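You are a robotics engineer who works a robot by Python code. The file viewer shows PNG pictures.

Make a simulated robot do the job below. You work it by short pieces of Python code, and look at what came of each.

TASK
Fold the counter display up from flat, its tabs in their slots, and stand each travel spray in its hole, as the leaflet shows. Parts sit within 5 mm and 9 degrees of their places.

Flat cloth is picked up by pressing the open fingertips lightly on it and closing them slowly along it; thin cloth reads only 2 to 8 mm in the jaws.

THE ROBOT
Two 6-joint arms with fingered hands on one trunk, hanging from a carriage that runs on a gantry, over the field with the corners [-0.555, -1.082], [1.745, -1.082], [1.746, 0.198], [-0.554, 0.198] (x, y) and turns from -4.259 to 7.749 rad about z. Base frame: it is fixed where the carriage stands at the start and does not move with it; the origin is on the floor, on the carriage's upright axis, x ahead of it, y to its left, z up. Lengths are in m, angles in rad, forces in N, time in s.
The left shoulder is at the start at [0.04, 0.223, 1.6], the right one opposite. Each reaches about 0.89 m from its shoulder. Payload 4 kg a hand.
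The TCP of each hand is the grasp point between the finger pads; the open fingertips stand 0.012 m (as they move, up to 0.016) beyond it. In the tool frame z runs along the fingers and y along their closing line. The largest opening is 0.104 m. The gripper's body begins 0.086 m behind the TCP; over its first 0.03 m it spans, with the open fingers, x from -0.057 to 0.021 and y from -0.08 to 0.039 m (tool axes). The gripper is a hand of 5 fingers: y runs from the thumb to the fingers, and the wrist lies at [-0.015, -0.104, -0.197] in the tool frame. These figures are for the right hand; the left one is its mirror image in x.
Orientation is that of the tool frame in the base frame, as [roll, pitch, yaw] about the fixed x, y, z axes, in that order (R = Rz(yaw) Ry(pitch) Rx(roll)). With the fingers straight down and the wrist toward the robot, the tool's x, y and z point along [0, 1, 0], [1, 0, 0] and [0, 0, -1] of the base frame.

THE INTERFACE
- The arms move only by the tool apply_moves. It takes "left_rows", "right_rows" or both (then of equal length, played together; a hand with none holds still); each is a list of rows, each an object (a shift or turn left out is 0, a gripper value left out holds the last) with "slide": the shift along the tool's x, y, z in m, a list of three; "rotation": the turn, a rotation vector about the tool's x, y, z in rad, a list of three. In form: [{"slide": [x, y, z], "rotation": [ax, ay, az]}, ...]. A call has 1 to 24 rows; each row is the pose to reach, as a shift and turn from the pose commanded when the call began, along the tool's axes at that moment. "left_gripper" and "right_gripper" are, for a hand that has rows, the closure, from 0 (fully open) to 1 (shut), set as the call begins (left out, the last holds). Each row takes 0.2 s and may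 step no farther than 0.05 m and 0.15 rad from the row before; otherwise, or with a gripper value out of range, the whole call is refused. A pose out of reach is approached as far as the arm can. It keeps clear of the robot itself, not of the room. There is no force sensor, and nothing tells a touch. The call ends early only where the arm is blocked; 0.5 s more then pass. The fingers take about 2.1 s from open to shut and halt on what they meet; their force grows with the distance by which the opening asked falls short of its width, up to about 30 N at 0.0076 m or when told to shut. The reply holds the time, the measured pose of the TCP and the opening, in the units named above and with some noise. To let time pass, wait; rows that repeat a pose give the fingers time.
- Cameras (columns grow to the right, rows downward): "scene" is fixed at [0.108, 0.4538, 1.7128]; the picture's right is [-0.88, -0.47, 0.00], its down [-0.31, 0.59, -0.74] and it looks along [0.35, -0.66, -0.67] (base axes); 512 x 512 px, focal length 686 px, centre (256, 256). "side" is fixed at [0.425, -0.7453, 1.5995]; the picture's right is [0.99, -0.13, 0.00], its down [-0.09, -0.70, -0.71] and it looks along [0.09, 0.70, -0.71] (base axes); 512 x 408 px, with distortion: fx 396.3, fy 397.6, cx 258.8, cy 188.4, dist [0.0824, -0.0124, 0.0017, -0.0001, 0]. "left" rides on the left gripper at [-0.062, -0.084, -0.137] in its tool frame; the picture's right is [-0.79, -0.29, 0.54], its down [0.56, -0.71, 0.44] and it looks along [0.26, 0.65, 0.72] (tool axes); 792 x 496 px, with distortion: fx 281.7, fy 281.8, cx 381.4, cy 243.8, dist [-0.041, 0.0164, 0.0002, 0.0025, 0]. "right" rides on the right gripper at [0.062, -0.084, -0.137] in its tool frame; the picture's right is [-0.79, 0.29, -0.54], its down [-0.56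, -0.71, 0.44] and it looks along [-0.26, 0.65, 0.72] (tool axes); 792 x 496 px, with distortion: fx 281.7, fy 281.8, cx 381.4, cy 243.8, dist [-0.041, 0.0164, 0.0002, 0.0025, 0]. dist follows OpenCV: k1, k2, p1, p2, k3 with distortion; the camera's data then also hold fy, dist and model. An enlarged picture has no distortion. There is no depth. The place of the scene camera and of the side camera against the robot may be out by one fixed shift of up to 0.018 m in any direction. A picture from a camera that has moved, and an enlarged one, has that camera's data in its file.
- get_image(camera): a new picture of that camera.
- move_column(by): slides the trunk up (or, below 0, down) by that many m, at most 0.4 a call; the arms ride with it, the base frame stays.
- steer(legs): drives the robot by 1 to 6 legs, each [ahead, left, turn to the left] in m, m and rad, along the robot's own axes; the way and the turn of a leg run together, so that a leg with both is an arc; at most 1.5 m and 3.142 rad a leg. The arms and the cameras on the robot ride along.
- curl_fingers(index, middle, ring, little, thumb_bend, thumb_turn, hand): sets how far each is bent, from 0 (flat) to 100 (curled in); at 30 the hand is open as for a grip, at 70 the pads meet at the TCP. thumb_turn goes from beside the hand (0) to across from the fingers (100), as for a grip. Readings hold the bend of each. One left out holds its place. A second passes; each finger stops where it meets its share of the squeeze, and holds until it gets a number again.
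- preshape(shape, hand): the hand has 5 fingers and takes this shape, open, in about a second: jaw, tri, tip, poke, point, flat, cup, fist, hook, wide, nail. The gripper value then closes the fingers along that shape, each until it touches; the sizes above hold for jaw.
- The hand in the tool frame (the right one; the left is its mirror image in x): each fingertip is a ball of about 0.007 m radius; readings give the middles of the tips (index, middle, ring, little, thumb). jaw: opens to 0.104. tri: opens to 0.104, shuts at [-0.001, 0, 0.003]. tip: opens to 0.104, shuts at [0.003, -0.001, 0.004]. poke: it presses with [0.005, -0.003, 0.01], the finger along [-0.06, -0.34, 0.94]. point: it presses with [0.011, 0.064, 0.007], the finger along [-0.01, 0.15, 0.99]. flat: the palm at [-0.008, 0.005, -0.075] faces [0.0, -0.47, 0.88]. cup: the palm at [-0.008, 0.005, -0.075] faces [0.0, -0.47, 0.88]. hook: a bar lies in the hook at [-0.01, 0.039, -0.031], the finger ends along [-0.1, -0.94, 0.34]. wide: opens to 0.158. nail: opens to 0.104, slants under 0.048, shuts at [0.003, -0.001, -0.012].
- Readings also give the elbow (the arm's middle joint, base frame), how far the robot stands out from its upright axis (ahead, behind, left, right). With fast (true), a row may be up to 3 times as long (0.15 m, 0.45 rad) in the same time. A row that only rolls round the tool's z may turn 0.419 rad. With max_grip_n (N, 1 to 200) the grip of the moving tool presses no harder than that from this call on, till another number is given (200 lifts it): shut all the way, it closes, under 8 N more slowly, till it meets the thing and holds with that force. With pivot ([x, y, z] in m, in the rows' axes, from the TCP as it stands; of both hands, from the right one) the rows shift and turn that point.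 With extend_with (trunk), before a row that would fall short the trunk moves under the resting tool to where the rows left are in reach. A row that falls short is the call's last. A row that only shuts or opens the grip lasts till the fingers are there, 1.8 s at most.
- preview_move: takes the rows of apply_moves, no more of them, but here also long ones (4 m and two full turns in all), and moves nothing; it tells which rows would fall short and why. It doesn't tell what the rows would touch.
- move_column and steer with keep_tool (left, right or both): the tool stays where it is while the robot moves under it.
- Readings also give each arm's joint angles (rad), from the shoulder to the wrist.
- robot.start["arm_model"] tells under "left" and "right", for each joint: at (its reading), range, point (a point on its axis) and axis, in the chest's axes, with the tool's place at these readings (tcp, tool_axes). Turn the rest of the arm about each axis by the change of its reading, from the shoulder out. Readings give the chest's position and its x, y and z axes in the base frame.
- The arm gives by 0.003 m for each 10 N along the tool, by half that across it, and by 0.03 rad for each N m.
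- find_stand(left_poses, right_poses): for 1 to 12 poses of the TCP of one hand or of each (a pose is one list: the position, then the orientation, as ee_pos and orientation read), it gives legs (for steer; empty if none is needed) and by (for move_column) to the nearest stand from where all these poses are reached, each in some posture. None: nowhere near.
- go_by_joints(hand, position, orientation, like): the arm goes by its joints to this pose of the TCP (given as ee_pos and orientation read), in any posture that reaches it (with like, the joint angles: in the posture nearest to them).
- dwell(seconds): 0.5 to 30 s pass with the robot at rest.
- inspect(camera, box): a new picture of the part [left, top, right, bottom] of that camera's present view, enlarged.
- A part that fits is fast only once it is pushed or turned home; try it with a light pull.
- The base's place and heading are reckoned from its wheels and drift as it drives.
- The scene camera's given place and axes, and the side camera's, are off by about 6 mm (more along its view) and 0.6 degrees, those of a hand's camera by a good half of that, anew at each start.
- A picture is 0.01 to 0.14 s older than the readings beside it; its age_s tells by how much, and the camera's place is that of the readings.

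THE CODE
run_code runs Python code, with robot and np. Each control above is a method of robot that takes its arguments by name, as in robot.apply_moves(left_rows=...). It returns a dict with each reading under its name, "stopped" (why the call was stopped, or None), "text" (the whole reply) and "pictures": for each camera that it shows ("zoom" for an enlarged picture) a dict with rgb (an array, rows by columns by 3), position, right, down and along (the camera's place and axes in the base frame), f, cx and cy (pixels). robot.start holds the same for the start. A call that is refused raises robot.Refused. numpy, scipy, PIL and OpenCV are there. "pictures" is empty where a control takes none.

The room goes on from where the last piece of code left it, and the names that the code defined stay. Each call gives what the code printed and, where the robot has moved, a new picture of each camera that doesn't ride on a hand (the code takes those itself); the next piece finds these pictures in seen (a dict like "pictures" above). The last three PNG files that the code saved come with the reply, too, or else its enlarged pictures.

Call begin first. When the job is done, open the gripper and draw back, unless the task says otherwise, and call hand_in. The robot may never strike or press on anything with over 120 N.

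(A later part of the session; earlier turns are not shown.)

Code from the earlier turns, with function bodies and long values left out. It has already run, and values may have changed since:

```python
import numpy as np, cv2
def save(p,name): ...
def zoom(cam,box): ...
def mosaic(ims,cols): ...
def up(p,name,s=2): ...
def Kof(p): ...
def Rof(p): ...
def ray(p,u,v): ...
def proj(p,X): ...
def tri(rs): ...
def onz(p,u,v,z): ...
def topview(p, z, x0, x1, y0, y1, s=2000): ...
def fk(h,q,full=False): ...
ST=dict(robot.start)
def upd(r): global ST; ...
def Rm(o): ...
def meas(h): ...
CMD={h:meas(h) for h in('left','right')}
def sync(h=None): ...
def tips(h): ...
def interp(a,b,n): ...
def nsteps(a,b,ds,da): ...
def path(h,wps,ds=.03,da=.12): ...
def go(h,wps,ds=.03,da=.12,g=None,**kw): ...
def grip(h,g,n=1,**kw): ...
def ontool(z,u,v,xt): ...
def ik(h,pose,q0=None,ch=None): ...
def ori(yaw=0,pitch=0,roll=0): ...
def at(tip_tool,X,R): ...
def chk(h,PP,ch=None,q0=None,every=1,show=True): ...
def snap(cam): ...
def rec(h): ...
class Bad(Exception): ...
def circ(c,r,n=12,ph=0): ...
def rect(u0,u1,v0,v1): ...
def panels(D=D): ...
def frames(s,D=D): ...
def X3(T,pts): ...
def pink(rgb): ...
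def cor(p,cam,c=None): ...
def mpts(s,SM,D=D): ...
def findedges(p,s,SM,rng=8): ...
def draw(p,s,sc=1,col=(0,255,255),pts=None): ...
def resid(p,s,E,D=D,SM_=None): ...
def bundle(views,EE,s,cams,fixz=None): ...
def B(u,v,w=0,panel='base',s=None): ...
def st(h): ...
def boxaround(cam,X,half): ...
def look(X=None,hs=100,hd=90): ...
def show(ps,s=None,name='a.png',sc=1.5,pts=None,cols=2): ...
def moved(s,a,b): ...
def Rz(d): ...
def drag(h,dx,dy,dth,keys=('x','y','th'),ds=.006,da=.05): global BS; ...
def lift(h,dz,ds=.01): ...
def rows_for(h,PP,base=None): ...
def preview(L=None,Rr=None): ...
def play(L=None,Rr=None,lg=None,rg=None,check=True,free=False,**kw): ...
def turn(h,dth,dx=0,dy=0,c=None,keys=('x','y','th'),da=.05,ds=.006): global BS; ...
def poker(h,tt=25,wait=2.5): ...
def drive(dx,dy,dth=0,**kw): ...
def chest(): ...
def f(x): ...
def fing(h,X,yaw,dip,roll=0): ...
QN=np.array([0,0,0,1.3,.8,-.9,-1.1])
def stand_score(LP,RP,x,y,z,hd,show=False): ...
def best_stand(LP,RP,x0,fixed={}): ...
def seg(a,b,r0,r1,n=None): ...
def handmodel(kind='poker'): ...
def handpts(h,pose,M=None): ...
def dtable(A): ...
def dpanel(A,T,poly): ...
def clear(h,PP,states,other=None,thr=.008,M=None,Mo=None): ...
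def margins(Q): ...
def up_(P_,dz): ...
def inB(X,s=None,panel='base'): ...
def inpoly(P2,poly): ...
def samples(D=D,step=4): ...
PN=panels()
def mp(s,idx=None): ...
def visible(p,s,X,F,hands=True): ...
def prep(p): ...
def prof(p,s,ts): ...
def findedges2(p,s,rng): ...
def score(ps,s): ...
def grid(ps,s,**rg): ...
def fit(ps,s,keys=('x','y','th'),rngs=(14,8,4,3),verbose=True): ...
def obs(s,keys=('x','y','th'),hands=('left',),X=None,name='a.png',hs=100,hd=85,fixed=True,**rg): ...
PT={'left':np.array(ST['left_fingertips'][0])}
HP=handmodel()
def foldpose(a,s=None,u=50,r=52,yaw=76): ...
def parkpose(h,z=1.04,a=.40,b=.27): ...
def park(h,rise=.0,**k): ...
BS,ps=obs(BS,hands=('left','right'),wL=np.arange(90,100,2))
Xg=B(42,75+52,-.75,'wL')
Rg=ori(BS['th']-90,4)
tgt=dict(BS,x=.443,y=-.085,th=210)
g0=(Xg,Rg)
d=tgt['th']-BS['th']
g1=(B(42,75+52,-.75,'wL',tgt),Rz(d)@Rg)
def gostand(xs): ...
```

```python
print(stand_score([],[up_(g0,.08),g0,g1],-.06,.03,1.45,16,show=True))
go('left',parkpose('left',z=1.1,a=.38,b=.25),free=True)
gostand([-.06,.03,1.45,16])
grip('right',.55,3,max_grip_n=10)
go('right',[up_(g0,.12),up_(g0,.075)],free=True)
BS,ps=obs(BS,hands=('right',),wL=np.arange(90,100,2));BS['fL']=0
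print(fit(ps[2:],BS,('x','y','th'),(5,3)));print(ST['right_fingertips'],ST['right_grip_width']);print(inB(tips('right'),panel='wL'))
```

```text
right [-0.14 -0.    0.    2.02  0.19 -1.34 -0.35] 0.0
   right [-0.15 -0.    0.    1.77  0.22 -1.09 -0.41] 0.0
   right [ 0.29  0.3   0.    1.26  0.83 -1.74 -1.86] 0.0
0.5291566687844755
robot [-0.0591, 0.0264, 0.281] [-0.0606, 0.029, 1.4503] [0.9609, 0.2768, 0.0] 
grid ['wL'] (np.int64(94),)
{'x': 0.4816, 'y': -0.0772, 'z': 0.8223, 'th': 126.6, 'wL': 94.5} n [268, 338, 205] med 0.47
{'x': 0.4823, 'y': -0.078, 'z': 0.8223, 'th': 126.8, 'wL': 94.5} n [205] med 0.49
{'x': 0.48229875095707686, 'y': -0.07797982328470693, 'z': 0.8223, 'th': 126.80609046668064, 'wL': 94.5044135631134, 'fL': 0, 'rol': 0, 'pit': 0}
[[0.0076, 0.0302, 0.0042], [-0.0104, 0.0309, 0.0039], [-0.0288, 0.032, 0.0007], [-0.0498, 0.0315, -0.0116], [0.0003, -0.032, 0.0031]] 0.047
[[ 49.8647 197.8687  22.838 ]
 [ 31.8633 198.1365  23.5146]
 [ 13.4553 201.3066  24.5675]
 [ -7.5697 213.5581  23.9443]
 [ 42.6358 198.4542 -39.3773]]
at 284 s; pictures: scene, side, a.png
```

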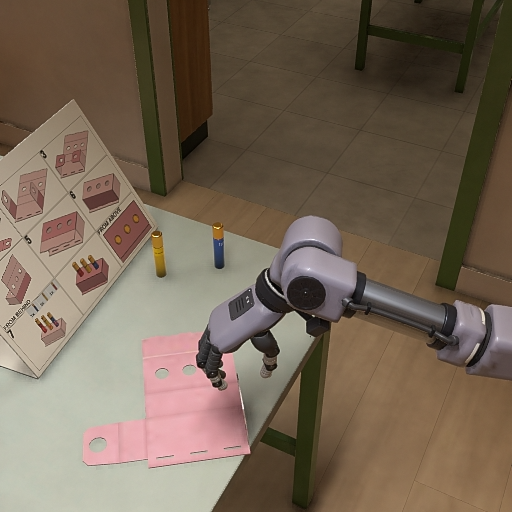

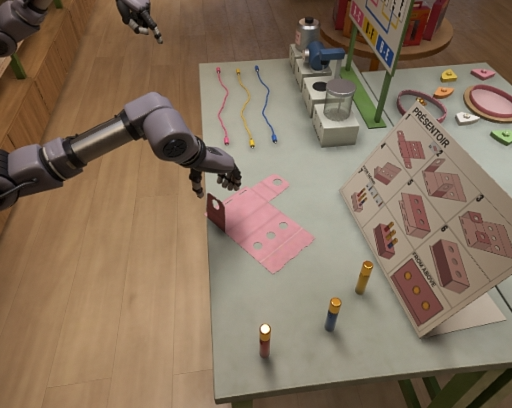

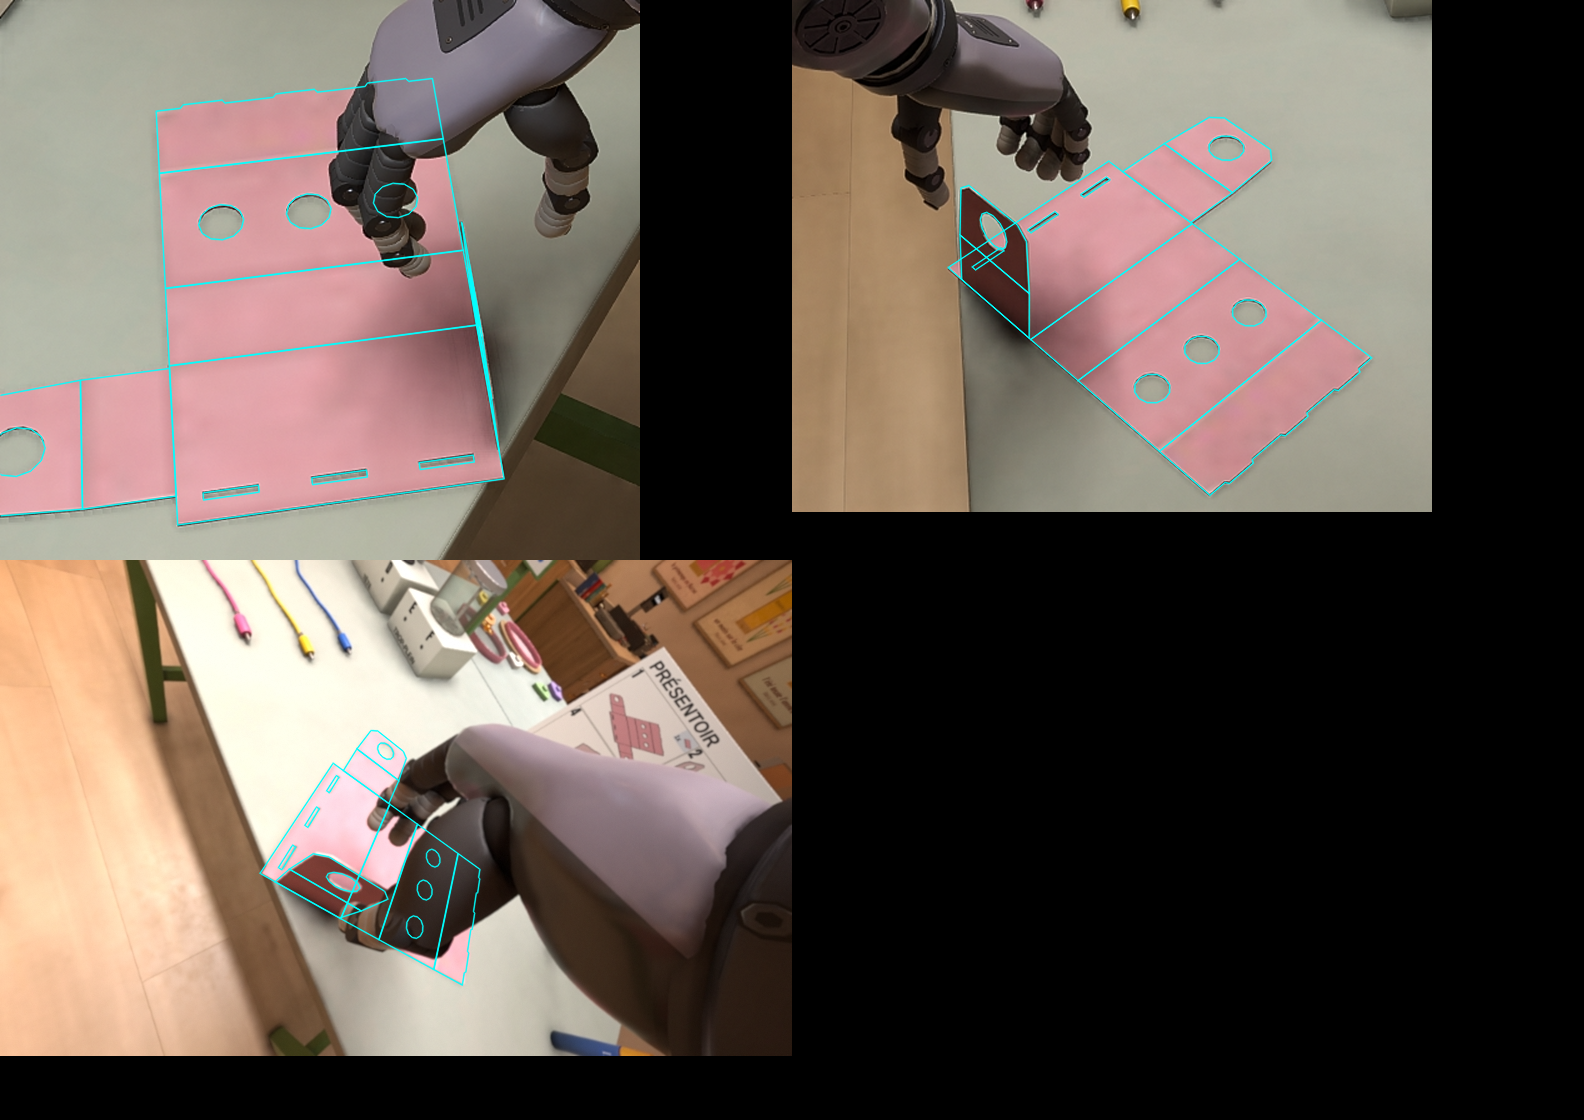

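```python
g0=(B(42,75+52,-.75,'wL'),ori(BS['th']-90,4))
go('right',[up_(g0,.03),g0],ds=.012,free=True)
grip('right',1,6,max_grip_n=10);print(ST['right_grip_width'],ST['right_fingertips']);st('right')
BS,ps=obs(BS,hands=('right',),name=None,wL=np.arange(88,102,2))
a=CMD['right'];c=np.array([BS['x'],BS['y'],0])
def carry(h,tgt,frac=1.,ds=.008,da=.05):
    global BS
    a=CMD[h];c=np.array([BS['x'],BS['y'],0]);dth=(tgt['th']-BS['th'])*frac;d=np.array([tgt['x']-BS['x'],tgt['y']-BS['y'],0])*frac
    n=max(1,int(np.ceil(max(abs(np.radians(dth))/da,np.linalg.norm(d)/ds))))
    PP=[(c+Rz(dth*t)@(a[0]-c)+d*t,Rz(dth*t)@a[1]) for t in np.arange(1,n+1)/n]
    play(L=PP) if h=='left' else play(Rr=PP)
    BS=moved(BS,a,PP[-1]);print('expect',BS['x'],BS['y'],BS['th'])
carry('right',tgt,.25)
BS,ps=obs(BS,hands=('right',),wL=np.arange(84,104,2))
```

```text
0.0 [[0.0065, 0.0041, 0.0034], [-0.0102, 0.0032, 0.0045], [-0.0255, 0.002, 0.0004], [-0.0431, 0.0006, -0.0115], [-0.0002, -0.0081, 0.0028]]
cmd [ 0.3987 -0.086   0.8741] d [-0.7  0.2 -0.5] rot [ 2. -0.  0.] tipz [869.9 868.9 873.  884.9 871.4] loc [[6.5, 4.1, 3.4], [-10.2, 3.2, 4.5], [-0.2, -8.1, 2.8]]
grid ['wL'] (np.int64(94),)
{'x': 0.4812, 'y': -0.0867, 'z': 0.8223, 'th': 120.1, 'wL': 92.7} n [264, 297, 232] med 0.65
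expect 0.4716153067887982 -0.08625332740687904 142.568323274878
grid ['wL'] (np.int64(94),)
{'x': 0.4711, 'y': -0.0887, 'z': 0.8223, 'th': 141.8, 'wL': 95.1} n [281, 298, 189] med 0.5
at 291 s; pictures: scene, side, a.png
```

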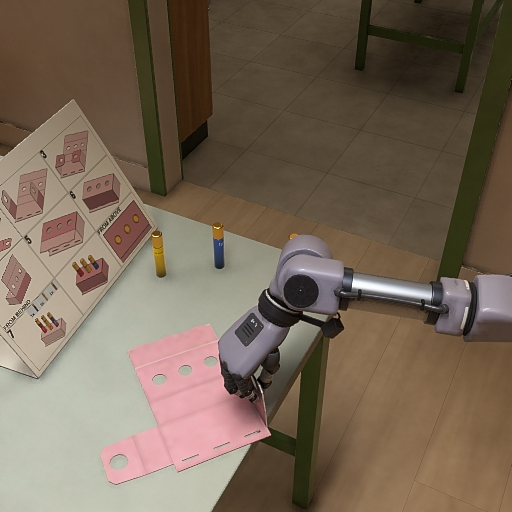

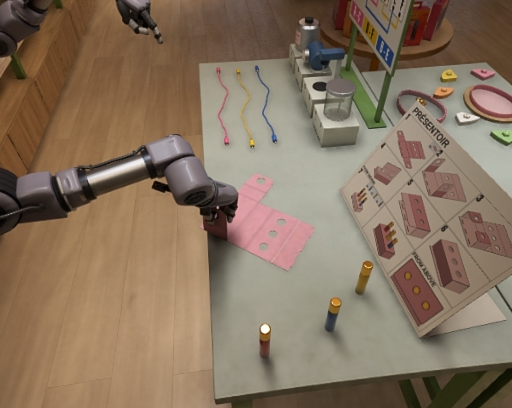

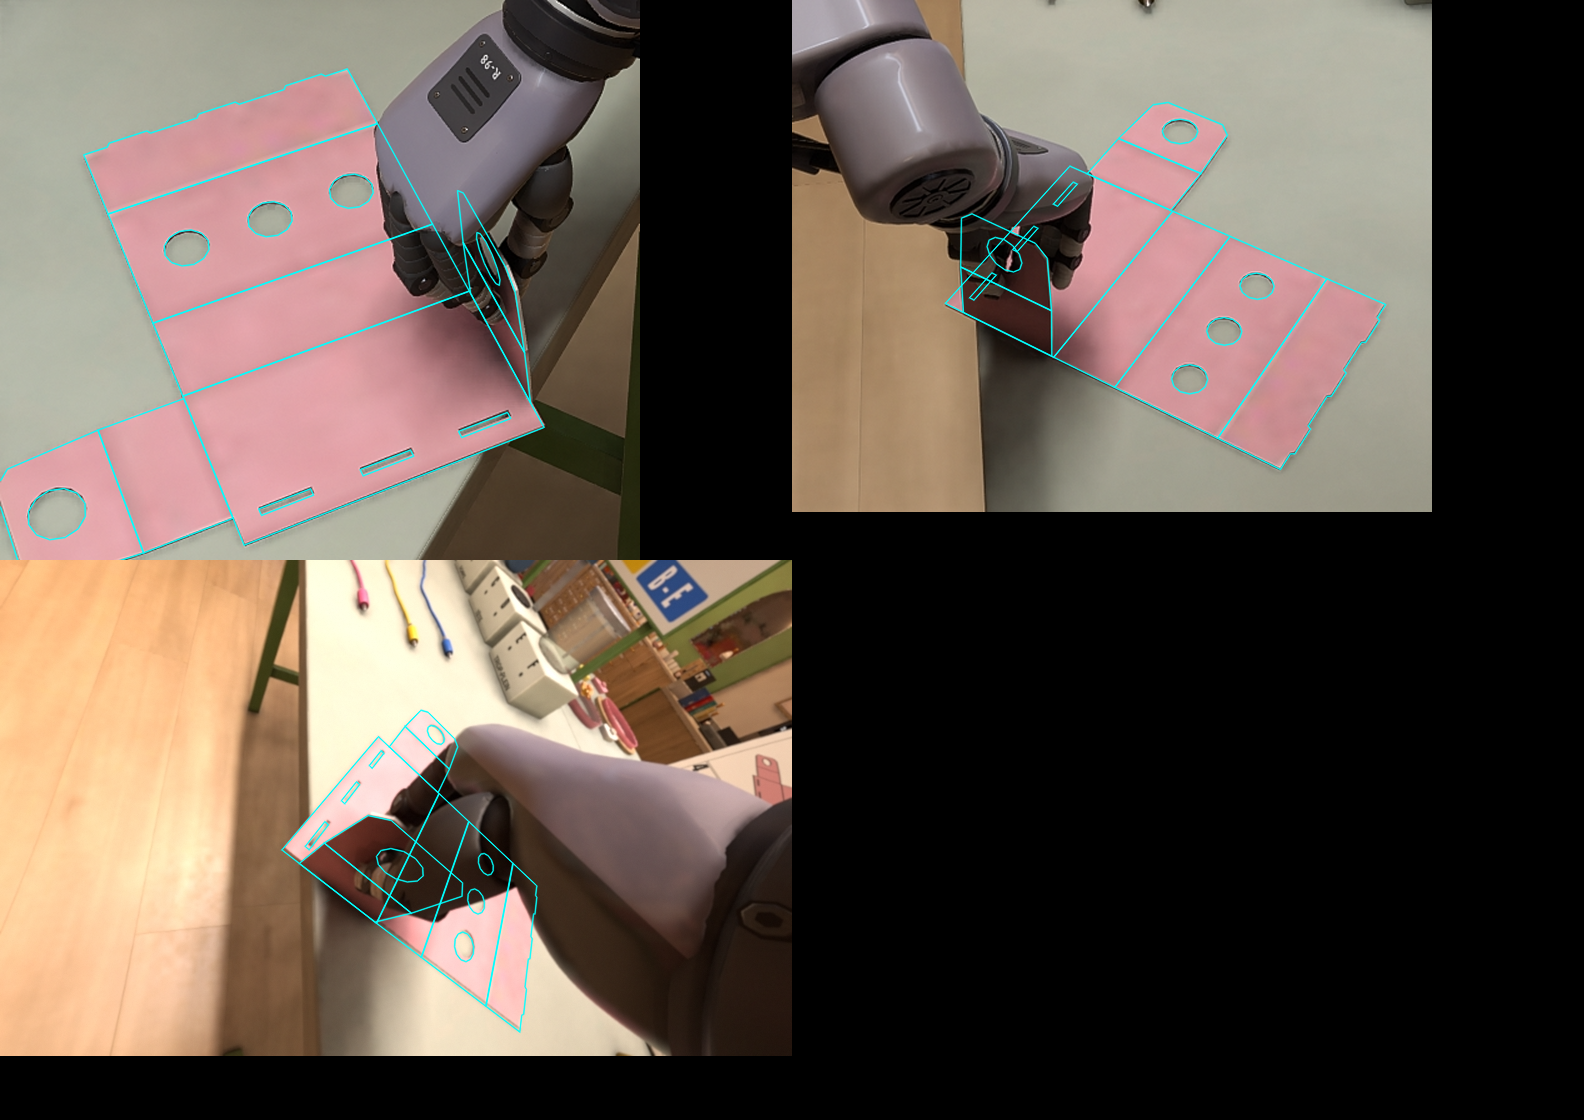

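```python
carry('right',tgt,.55)
BS,ps=obs(BS,hands=('right',),name=None,wL=np.arange(84,104,2))
carry('right',tgt,1.)
BS,ps=obs(BS,hands=('right',),wL=np.arange(84,104,2));print(ST['right_joint angles'])
```

```text
expect 0.45565103256908607 -0.0866663377975099 179.3088400840892
grid ['wL'] (np.int64(96),)
{'x': 0.4565, 'y': -0.0871, 'z': 0.8223, 'th': 178.9, 'wL': 96.0} n [266, 246, 141] med 0.51
expect 0.443 -0.08500000000000002 210.0
grid ['wL'] (np.int64(96),)
{'x': 0.4419, 'y': -0.0873, 'z': 0.8223, 'th': 210.0, 'wL': 95.9} n [267, 242, 232] med 0.5
[0.326, 0.274, 0.0, 1.21, 0.782, -1.803, -1.986]
at 298 s; pictures: scene, side, a.png
```

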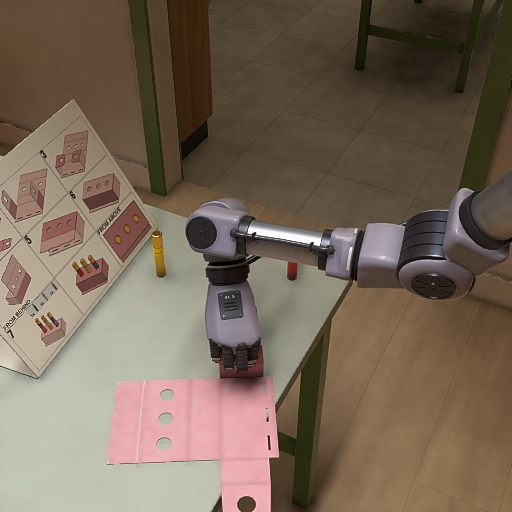

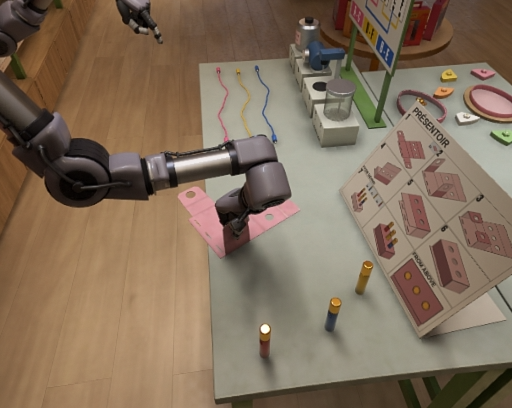

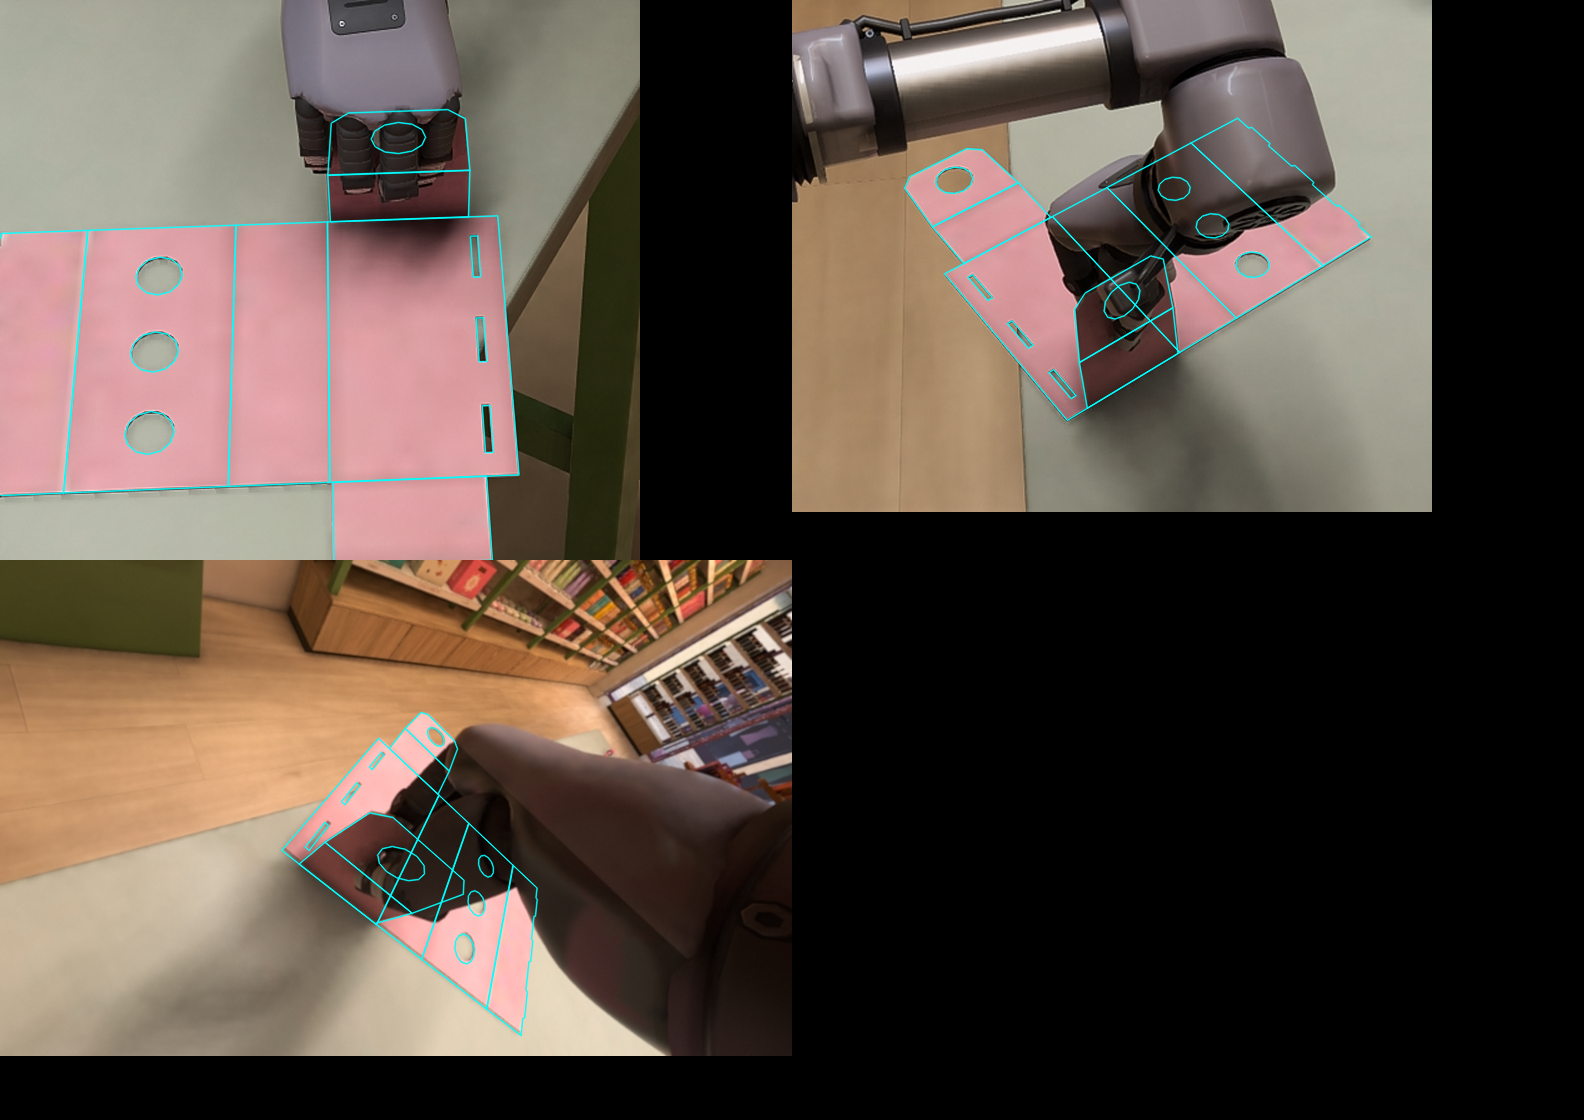

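```python
grip('right',.55,4);lift('right',.085,ds=.015)
go('right',[(CMD['right'][0]+[-.03,-.03,.05],ori(70,0)),parkpose('right',z=1.06)],free=True)
upd(robot.preshape(shape='point',hand='right'));poker('left')
BS,ps=obs(BS,hands=('right',),name=None,wL=np.arange(88,102,2),fL=np.arange(-4,8,2))
PT['right']=np.array(ST['right_fingertips'][0]);print(ST['right_fingertips'])
def mind(h,pose,s,M,names,skip=('tip',)):
    H=handpts(h,pose,M);A=np.vstack([a for k,a in H.items() if k not in skip]);F=frames(s);return min(dpanel(A,F[n],PN[n][0]) for n in names)
res=[]
sO=dict(BS,wR=130,fR=4)
for u in(10,25,40):
  for v in(-15,-5,5,15):
    for yaw in(30,45,60,75):
      for pit in(-5,10):
        w=at(PT['right'],B(u,v,7),ori(yaw,pit));res.append((round(mind('right',w,sO,HP,['wL','fL','wR','fR'])*1000,1),u,v,yaw,pit,round(B(u,v)[0],3)))
res.sort(reverse=True);print(res[:25])
```

```text
grid ['wL', 'fL'] (np.int64(96), np.int64(-2))
{'x': 0.4418, 'y': -0.0874, 'z': 0.8223, 'th': 209.9, 'wL': 94.2, 'fL': 2.4} n [281, 346, 143] med 0.42
[[0.0114, 0.0632, -0.0011], [-0.0098, -0.0071, -0.0573], [-0.0255, -0.0099, -0.0635], [-0.0416, -0.0114, -0.0668], [0.0171, 0.0315, -0.0276]]
[(np.float64(5.0), 40, 5, 30, -5, np.float64(0.41)), (np.float64(3.1), 40, 15, 30, -5, np.float64(0.415)), (np.float64(-4.4), 40, -5, 30, 10, np.float64(0.405)), (np.float64(-4.4), 25, -5, 30, 10, np.float64(0.418)), (np.float64(-4.4), 10, -5, 30, 10, np.float64(0.431)), (np.float64(-4.5), 40, -5, 30, -5, np.float64(0.405)), (np.float64(-4.7), 25, -5, 30, -5, np.float64(0.418)), (np.float64(-4.7), 10, -5, 30, -5, np.float64(0.431)), (np.float64(-4.9), 40, -5, 45, 10, np.float64(0.405)), (np.float64(-5.1), 25, -5, 45, 10, np.float64(0.418)), (np.float64(-5.1), 10, -5, 45, 10, np.float64(0.431)), (np.float64(-6.0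), 40, -15, 45, -5, np.float64(0.4)), (np.float64(-6.0), 25, -15, 45, -5, np.float64(0.413)), (np.float64(-6.0), 10, -15, 45, -5, np.float64(0.426)), (np.float64(-6.5), 40, 15, 30, 10, np.float64(0.415)), (np.float64(-6.7), 40, 15, 45, 10, np.float64(0.415)), (np.float64(-6.7), 25, 15, 45, 10, np.float64(0.428)), (np.float64(-6.9), 40, -15, 60, 10, np.float64(0.4)), (np.float64(-6.9), 25, -15, 60, 10, np.float64(0.413)), (np.float64(-6.9), 10, -15, 60, 10, np.float64(0.426)), (np.float64(-7.0), 40, 5, 60, 10, np.float64(0.41)), (np.float64(-7.7), 10, 15, 45, 10, np.float64(0.441)), (np.float64(-7.9), 40, -5, 75, 10, np.float64(0.405)), (np.float64(-7.9), 25, -5, 75, 10, np.float64(0.418)), (np.float64(-7.9), 10, -5, 75, 10, np.float64(0.431))]
at 310 s; pictures: scene, side, 534_zoom.png, 535_zoom.png
```

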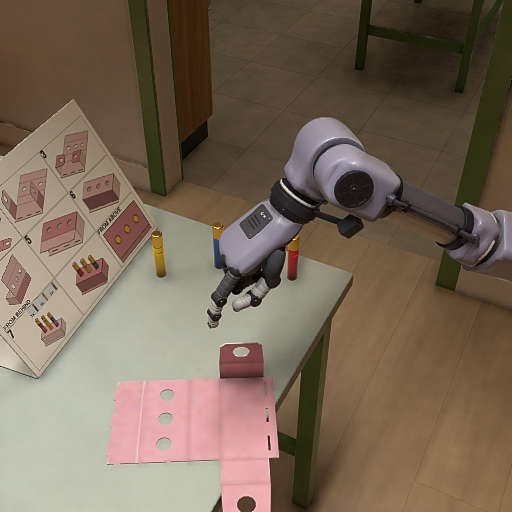

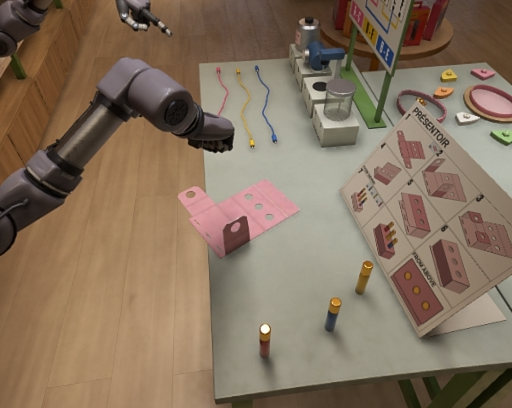

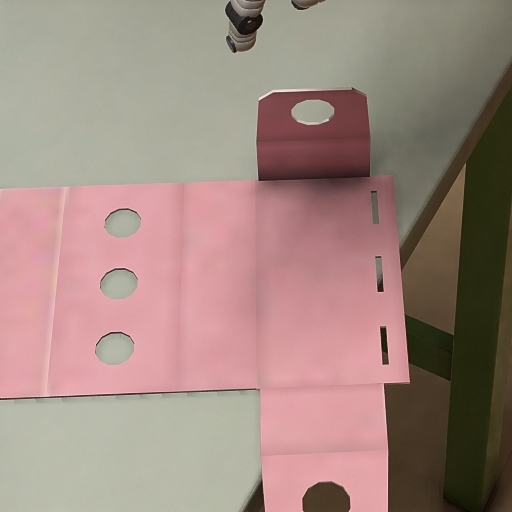

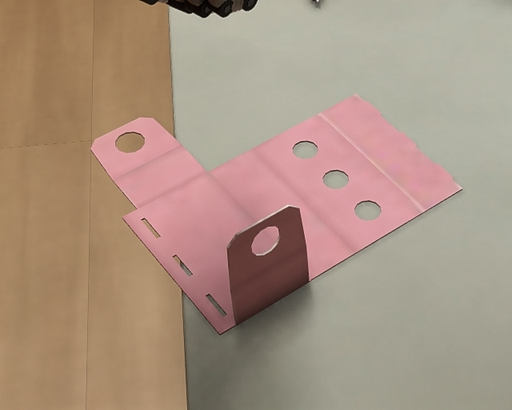

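```python
res=[]
for u in(50,58):
  for v in(5,12,20):
    for yaw in(35,45,55):
      for pit in(-14,-6,3):
        w=at(PT['right'],B(u,v,7),ori(yaw,pit));res.append((round(float(mind('right',w,sO,HP,['wL','fL','wR','fR']))*1000,1),u,v,yaw,pit,round(float(mind('right',w,sO,HP,['base'],('tip','index')))*1000,1)))
res.sort(reverse=True);print(res[:25])
hold=at(PT['right'],B(56,12,7),ori(45,-8))
def foldR(a,s=None,u=50,r=52,yaw=None):
    s=dict(BS if s is None else s,wR=a);t=np.clip(a/120,0,1)
    if a<30: u=58-8*a/30
    return fing('left',B(u,-75-r,-8.5,'wR',s),-48-22*t,12+12*t)
xs=best_stand([up_(foldR(0),-.016),foldR(60),foldR(128)],[up_(hold,.05),hold],[-.1,-.02,1.42,0])
```

```text
[(26.6, 58, 12, 35, -14, 17.7), (25.5, 58, 20, 35, -14, 17.7), (23.3, 58, 5, 35, -14, 17.7), (18.8, 50, 12, 35, -14, 13.9), (18.1, 50, 5, 35, -14, 13.9), (17.7, 58, 5, 45, -14, 17.3), (17.5, 50, 20, 35, -14, 13.9), (16.9, 58, 20, 45, -14, 17.3), (16.6, 58, 12, 45, -14, 17.3), (16.4, 58, 12, 35, -6, 21.7), (16.3, 58, 5, 35, -6, 21.7), (14.9, 58, 20, 35, -6, 21.7), (10.7, 50, 5, 35, -6, 19.1), (10.2, 50, 5, 45, -14, 13.7), (9.0, 50, 12, 35, -6, 19.1), (8.9, 50, 20, 45, -14, 13.7), (8.7, 50, 12, 45, -14, 13.7), (8.0, 58, 5, 45, -6, 21.7), (7.8, 58, 20, 55, -14, 15.5), (6.9, 50, 20, 35, -6, 19.1), (6.8, 58, 12, 55, -14, 15.5), (6.7, 58, 20, 45, -6, 21.7), (6.6, 58, 5, 55, -14, 15.5), (6.5, 58, 12, 45, -6, 21.7), (5.5, 58, 5, 35, 3, 26.4)]
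   left [ 0.23  0.03  0.    0.68  1.7  -0.74 -2.11] 0.0
   left [ 0.15 -0.01  0.    1.16  1.09 -0.93 -1.51] 0.0
   left [ 0.41 -0.1   0.    0.88  0.91 -1.04 -1.54] 0.0
   right [ 0.24 -0.06  0.    1.34  0.57 -1.07 -0.98] 0.0
   right [ 0.29 -0.05  0.    1.11  0.65 -0.93 -1.1 ] 0.0
stand [-0.1683 -0.0135  1.4418 -2.5314] score 0.8177395043323094
at 310 s; pictures: none, as the robot has not moved
```

```python
gostand([-.168,-.012,1.45,-2.5])
BS,ps=obs(BS,hands=('right','left'),name=None,wL=np.arange(90,100,2));BS['fL']=0
for p in ps[2:]: fit([p],BS,('x','y','th'),(5,3))
hold=at(PT['right'],B(56,12,7),ori(42,-13))
def press(h,w,over=.005,high=.10):
    go(h,[up_(w,high)],free=True);go(h,[up_(w,.035)],ds=.015,free=True);go(h,[up_(w,.012)],ds=.008,free=True);st(h)
    go(h,[up_(w,0),up_(w,-over)],ds=.003);st(h)
clear('right',path('right',[up_(hold,.1),hold]),BS,CMD['left'],M=HP)
press('right',hold,.006)
angs=np.arange(0,130,4);PP=[foldR(a) for a in angs];states=[dict(BS,wR=a,fR=3) for a in angs]
e1=up_(PP[0],-.018);e0=(e1[0]+[-.05,.06,0],e1[1]);hi=(e0[0]+[-.03,.02,.13],e0[1])
ap=path('left',[hi,e0,e1]);clear('left',ap,BS,CMD['right'],Mo=HP);clear('left',PP,states,CMD['right'],Mo=HP);chk('left',ap+PP);print(preview(L=ap+PP)[:200])
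```

```text
robot [-0.1669, -0.0108, -0.044] [-0.1682, -0.0123, 1.4512] [0.9992, -0.0408, -0.0001] 
grid ['wL'] (np.int64(94),)
{'x': 0.4419, 'y': -0.0875, 'z': 0.8223, 'th': 210.0, 'wL': 94.3, 'fL': 2.4} n [266, 346, 314, 290] med 0.56
{'x': 0.4402, 'y': -0.0893, 'z': 0.8223, 'th': 209.5, 'wL': 94.3} n [308] med 0.44
{'x': 0.4432, 'y': -0.0866, 'z': 0.8223, 'th': 209.8, 'wL': 94.3} n [292] med 0.44
right clear: {'tip/table': (0.2, 11), 'tip/base': (-1.1, 11)}
cmd [ 0.3615 -0.1744  0.8262] d [0.1 1.8 0.4] rot [ 3. -3. -1.] tipz [842.3 880.7 886.1 888.9 860.7] loc [[11.4, 63.2, -1.1], [-9.8, -7.1, -57.3], [17.1, 31.5, -27.6]]
cmd [ 0.3615 -0.1754  0.808 ] d [ 1.  -0.1  3.3] rot [ 9. -5. -1.] tipz [827.6 865.3 870.6 873.4 845.6] loc [[11.7, 64.5, -1.2], [-9.8, -7.1, -57.3], [17.1, 31.5, -27.6]]
left clear: {'index/fR': (5.0, 16)}
left clear: {'tip/wR': (4.8, 27), 'tip/fR': (-0.3, 0), 'index/fR': (-9.0, 0)}
left maxerr 0.0026 maxstep 0.40 qend [ 0.44 -0.1   0.    0.8   0.93 -1.01 -1.59] min|q6| 0.73 q2min -0.10
every row is in reach
left fingertips at the last pose, as now bent (base frame): [[0.374, -0.068, 0.868], [0.36, 0.042, 0.87], [0.374, 0.051, 0.874], [0.388, 0.059, 0.878], [0.334, -0.019, 0.873]]
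at 320 s; pictures: scene, side, 539_zoom.png, 540_zoom.png
```

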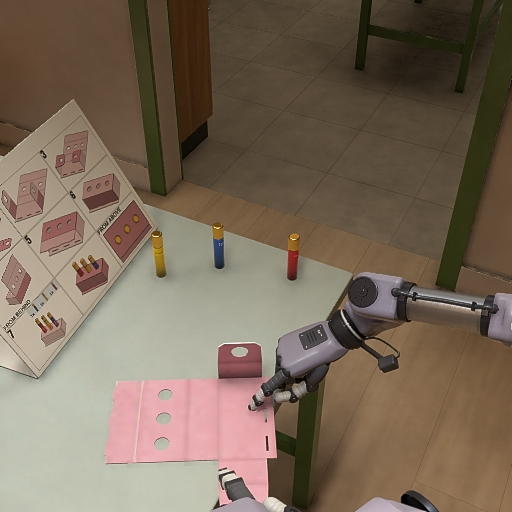

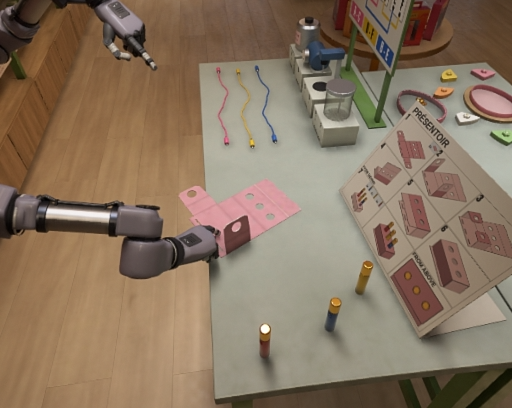

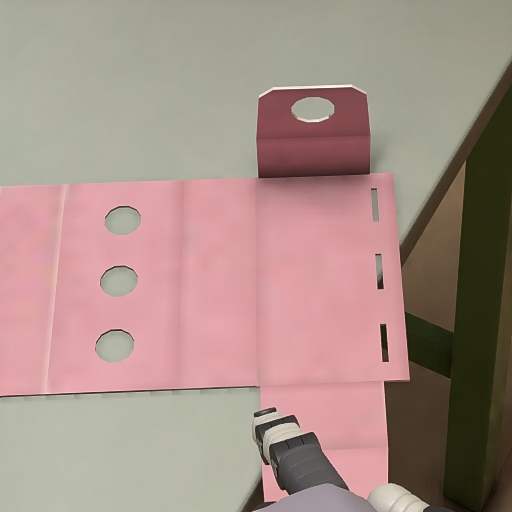

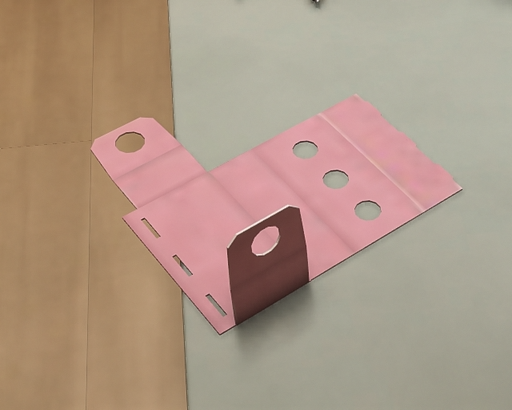

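```python
go('left',[hi],free=True);go('left',[e0],ds=.02,free=True);go('left',[e1],ds=.015,free=True);st('left')
play(L=[up_(PP[0],-.012),up_(PP[0],-.006)]+PP[:24]);st('left');st('right')
BS,ps=obs(dict(BS,wR=90),hands=('right',),wR=np.arange(70,104,2),fR=np.arange(-2,14,4))
```

```text
MSG ['left hand out of reach, approached as far as the arm can: row 6 (row 6: the arm is stretched; short by 0.004 m and 0.0 rad)']
Traceback (most recent call last):
  File "code61", line 2, in <module>
    go('left',[hi],free=True);go('left',[e0],ds=.02,free=True);go('left',[e1],ds=.015,free=True);st('left')
                                                               ~~^^^^^^^^^^^^^^^^^^^^^^^^^^^^^^^
  File "code8", line 45, in go
    return play(L=PP,lg=g,**kw) if h=='left' else play(Rr=PP,rg=g,**kw)
           ~~~~^^^^^^^^^^^^^^^^
  File "code22", line 13, in play
    if PP is not None and (np.linalg.norm(meas(h)[0]-CMD[h][0])>.012 or any('out of reach' in l for l in extra)): sync(h);raise Bad(h+' fell short')
                                                                                                                          ^^^^^^^^^^^^^^^^^^^^^^^^^^
Bad: left fell short
at 326 s; pictures: scene, side
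```

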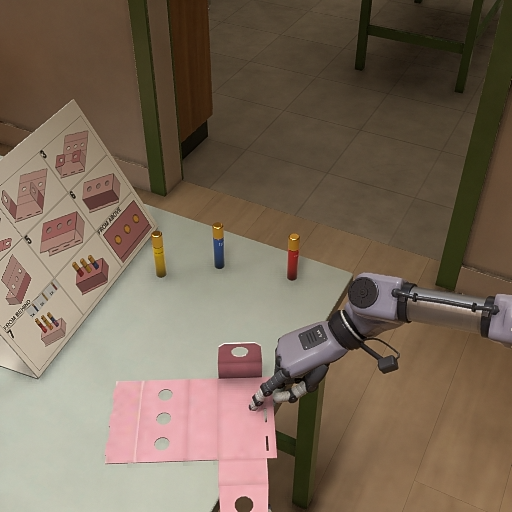

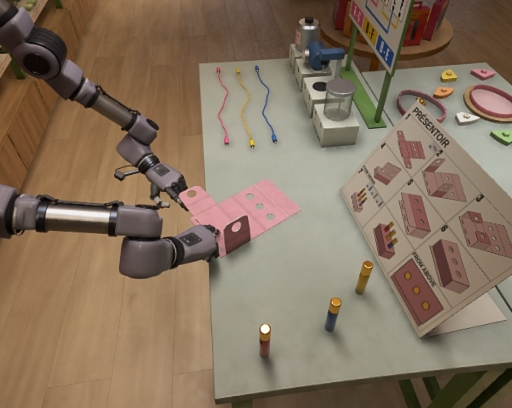

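```python
print(inB(tips('left')[0],panel='wR'),ST['left_joint angles'])
play(L=[up_(PP[0],-.010),up_(PP[0],-.005)]+PP[:22]);st('left');st('right')
BS,ps=obs(dict(BS,wR=84),hands=('right',),wR=np.arange(66,100,2),fR=np.arange(-2,14,4))
```

```text
[[  58.6653 -130.4732  -26.541 ]] [0.36, 0.044, 0.0, 0.387, 1.862, -0.792, -2.334]
cmd [0.3312 0.044  0.8161] d [-0.9 -0.1  2.6] rot [ 4.  4. -0.] tipz [877.9 870.5 873.  878.  875.4] loc [[-16.1, 97.9, -26.8], [10.7, -6.0, -57.5], [-36.6, 39.4, -45.8]]
cmd [ 0.3615 -0.1754  0.808 ] d [2.7 0.3 3.7] rot [  6. -14.  -5.] tipz [826.2 865.7 871.1 874.  845.9] loc [[11.1, 62.6, 0.4], [-9.8, -7.1, -57.3], [17.1, 31.5, -27.6]]
grid ['wR', 'fR'] (np.int64(88), np.int64(-2))
{'x': 0.4442, 'y': -0.086, 'z': 0.8223, 'th': 209.7, 'wL': 94.3, 'wR': 87.4, 'fR': 0.7} n [312, 338, 122] med 0.56
at 332 s; pictures: scene, side, a.png
```

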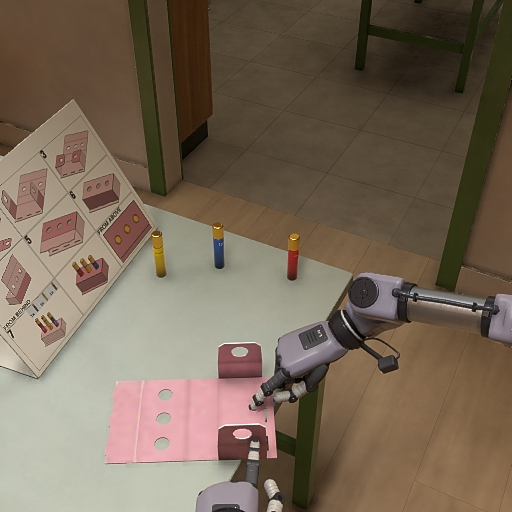

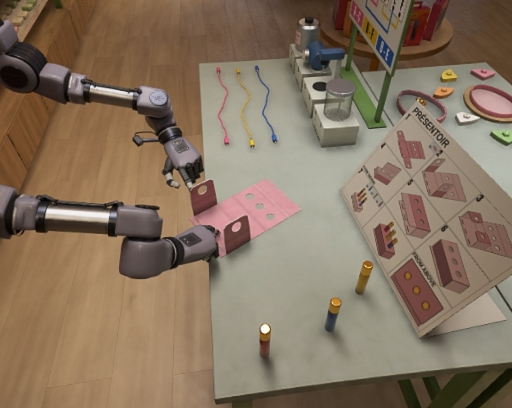

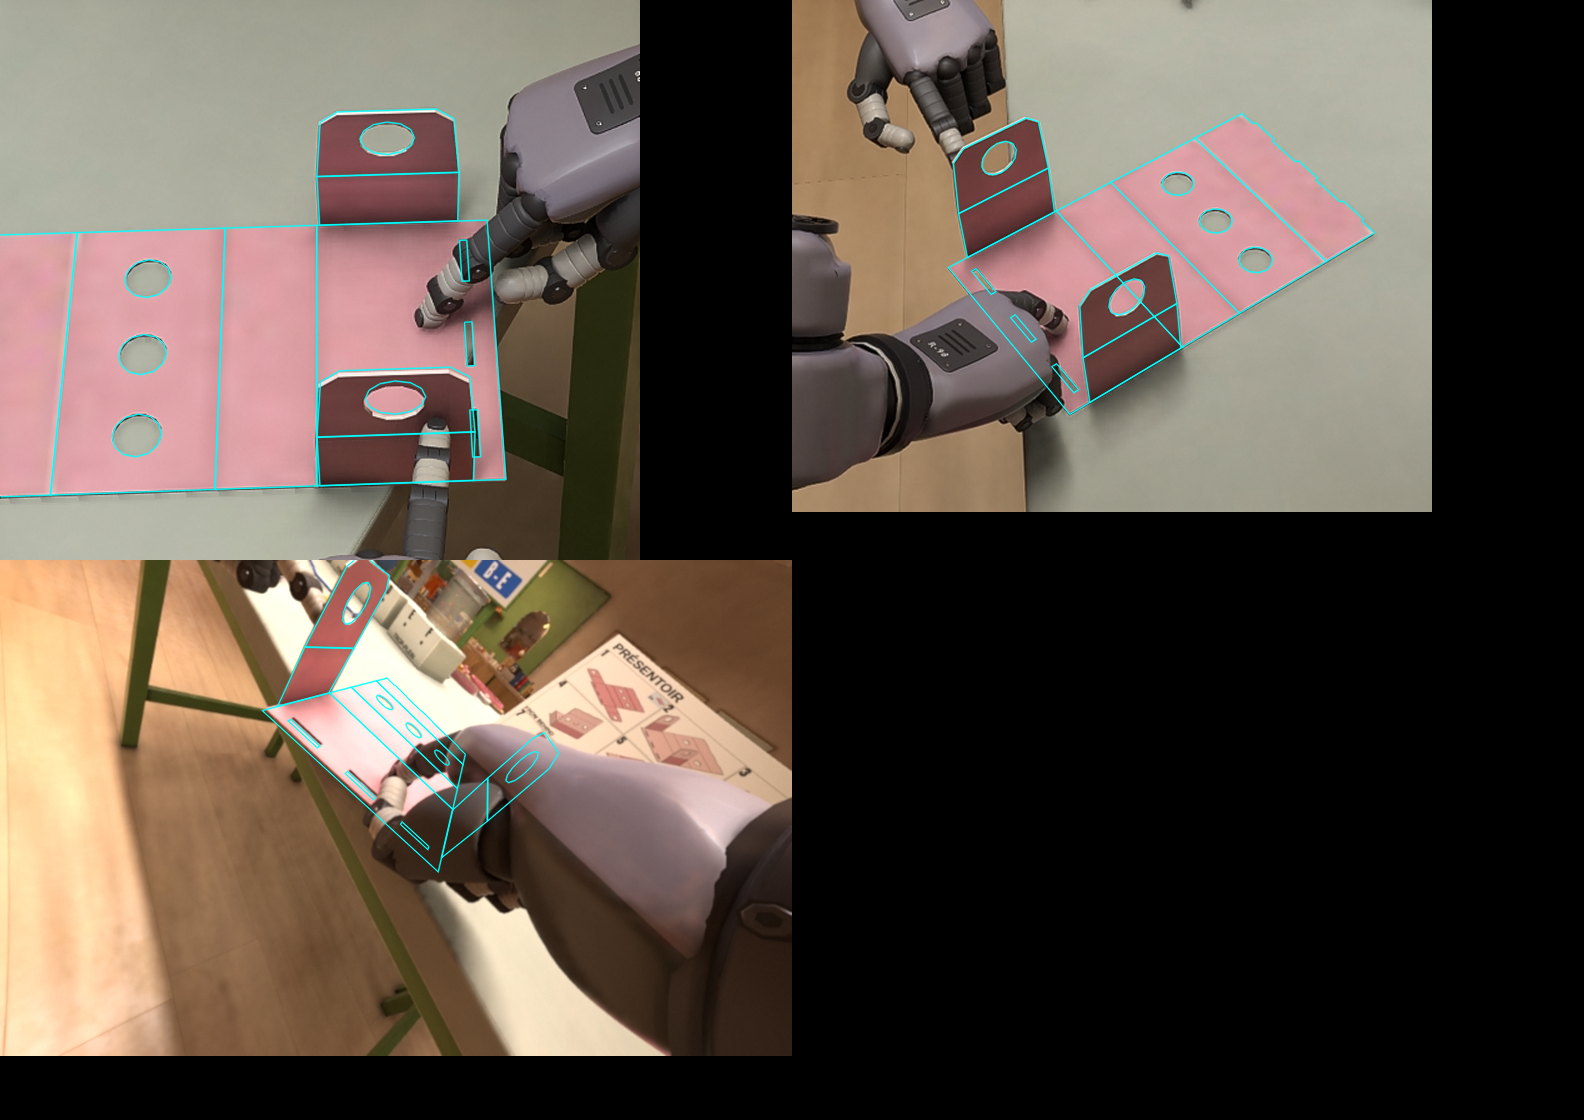

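```python
BS['fR']=0
PP=[foldR(a) for a in np.arange(87,121,3)];play(L=PP);st('left')
S_,ps=obs(dict(BS,wR=122),hands=('right',),wR=np.arange(108,134,2),fR=np.arange(-2,14,4))
play(L=[foldR(a) for a in (112,102,92,82,72,64)])
BS,ps=obs(dict(S_,wR=85),hands=('right',),name='b.png',wR=np.arange(72,100,2),fR=np.arange(-2,8,2))
```

```text
cmd [0.358  0.023  0.8197] d [1.1 0.8 1.6] rot [-0.  1.  5.] tipz [869.8 874.5 877.3 882.5 876.7] loc [[-14.6, 93.6, -22.1], [10.7, -6.0, -57.5], [-36.6, 39.4, -45.8]]
grid ['wR', 'fR'] (np.int64(116), np.int64(6))
{'x': 0.4441, 'y': -0.086, 'z': 0.8223, 'th': 209.7, 'wL': 94.3, 'wR': 118.1, 'fR': 3.4} n [276, 328, 138] med 0.58
grid ['wR', 'fR'] (np.int64(76), np.int64(0))
{'x': 0.4442, 'y': -0.0859, 'z': 0.8223, 'th': 209.6, 'wL': 94.3, 'wR': 76.3, 'fR': -1.4} n [316, 338, 117] med 0.6
at 336 s; pictures: scene, side, a.png, b.png
```

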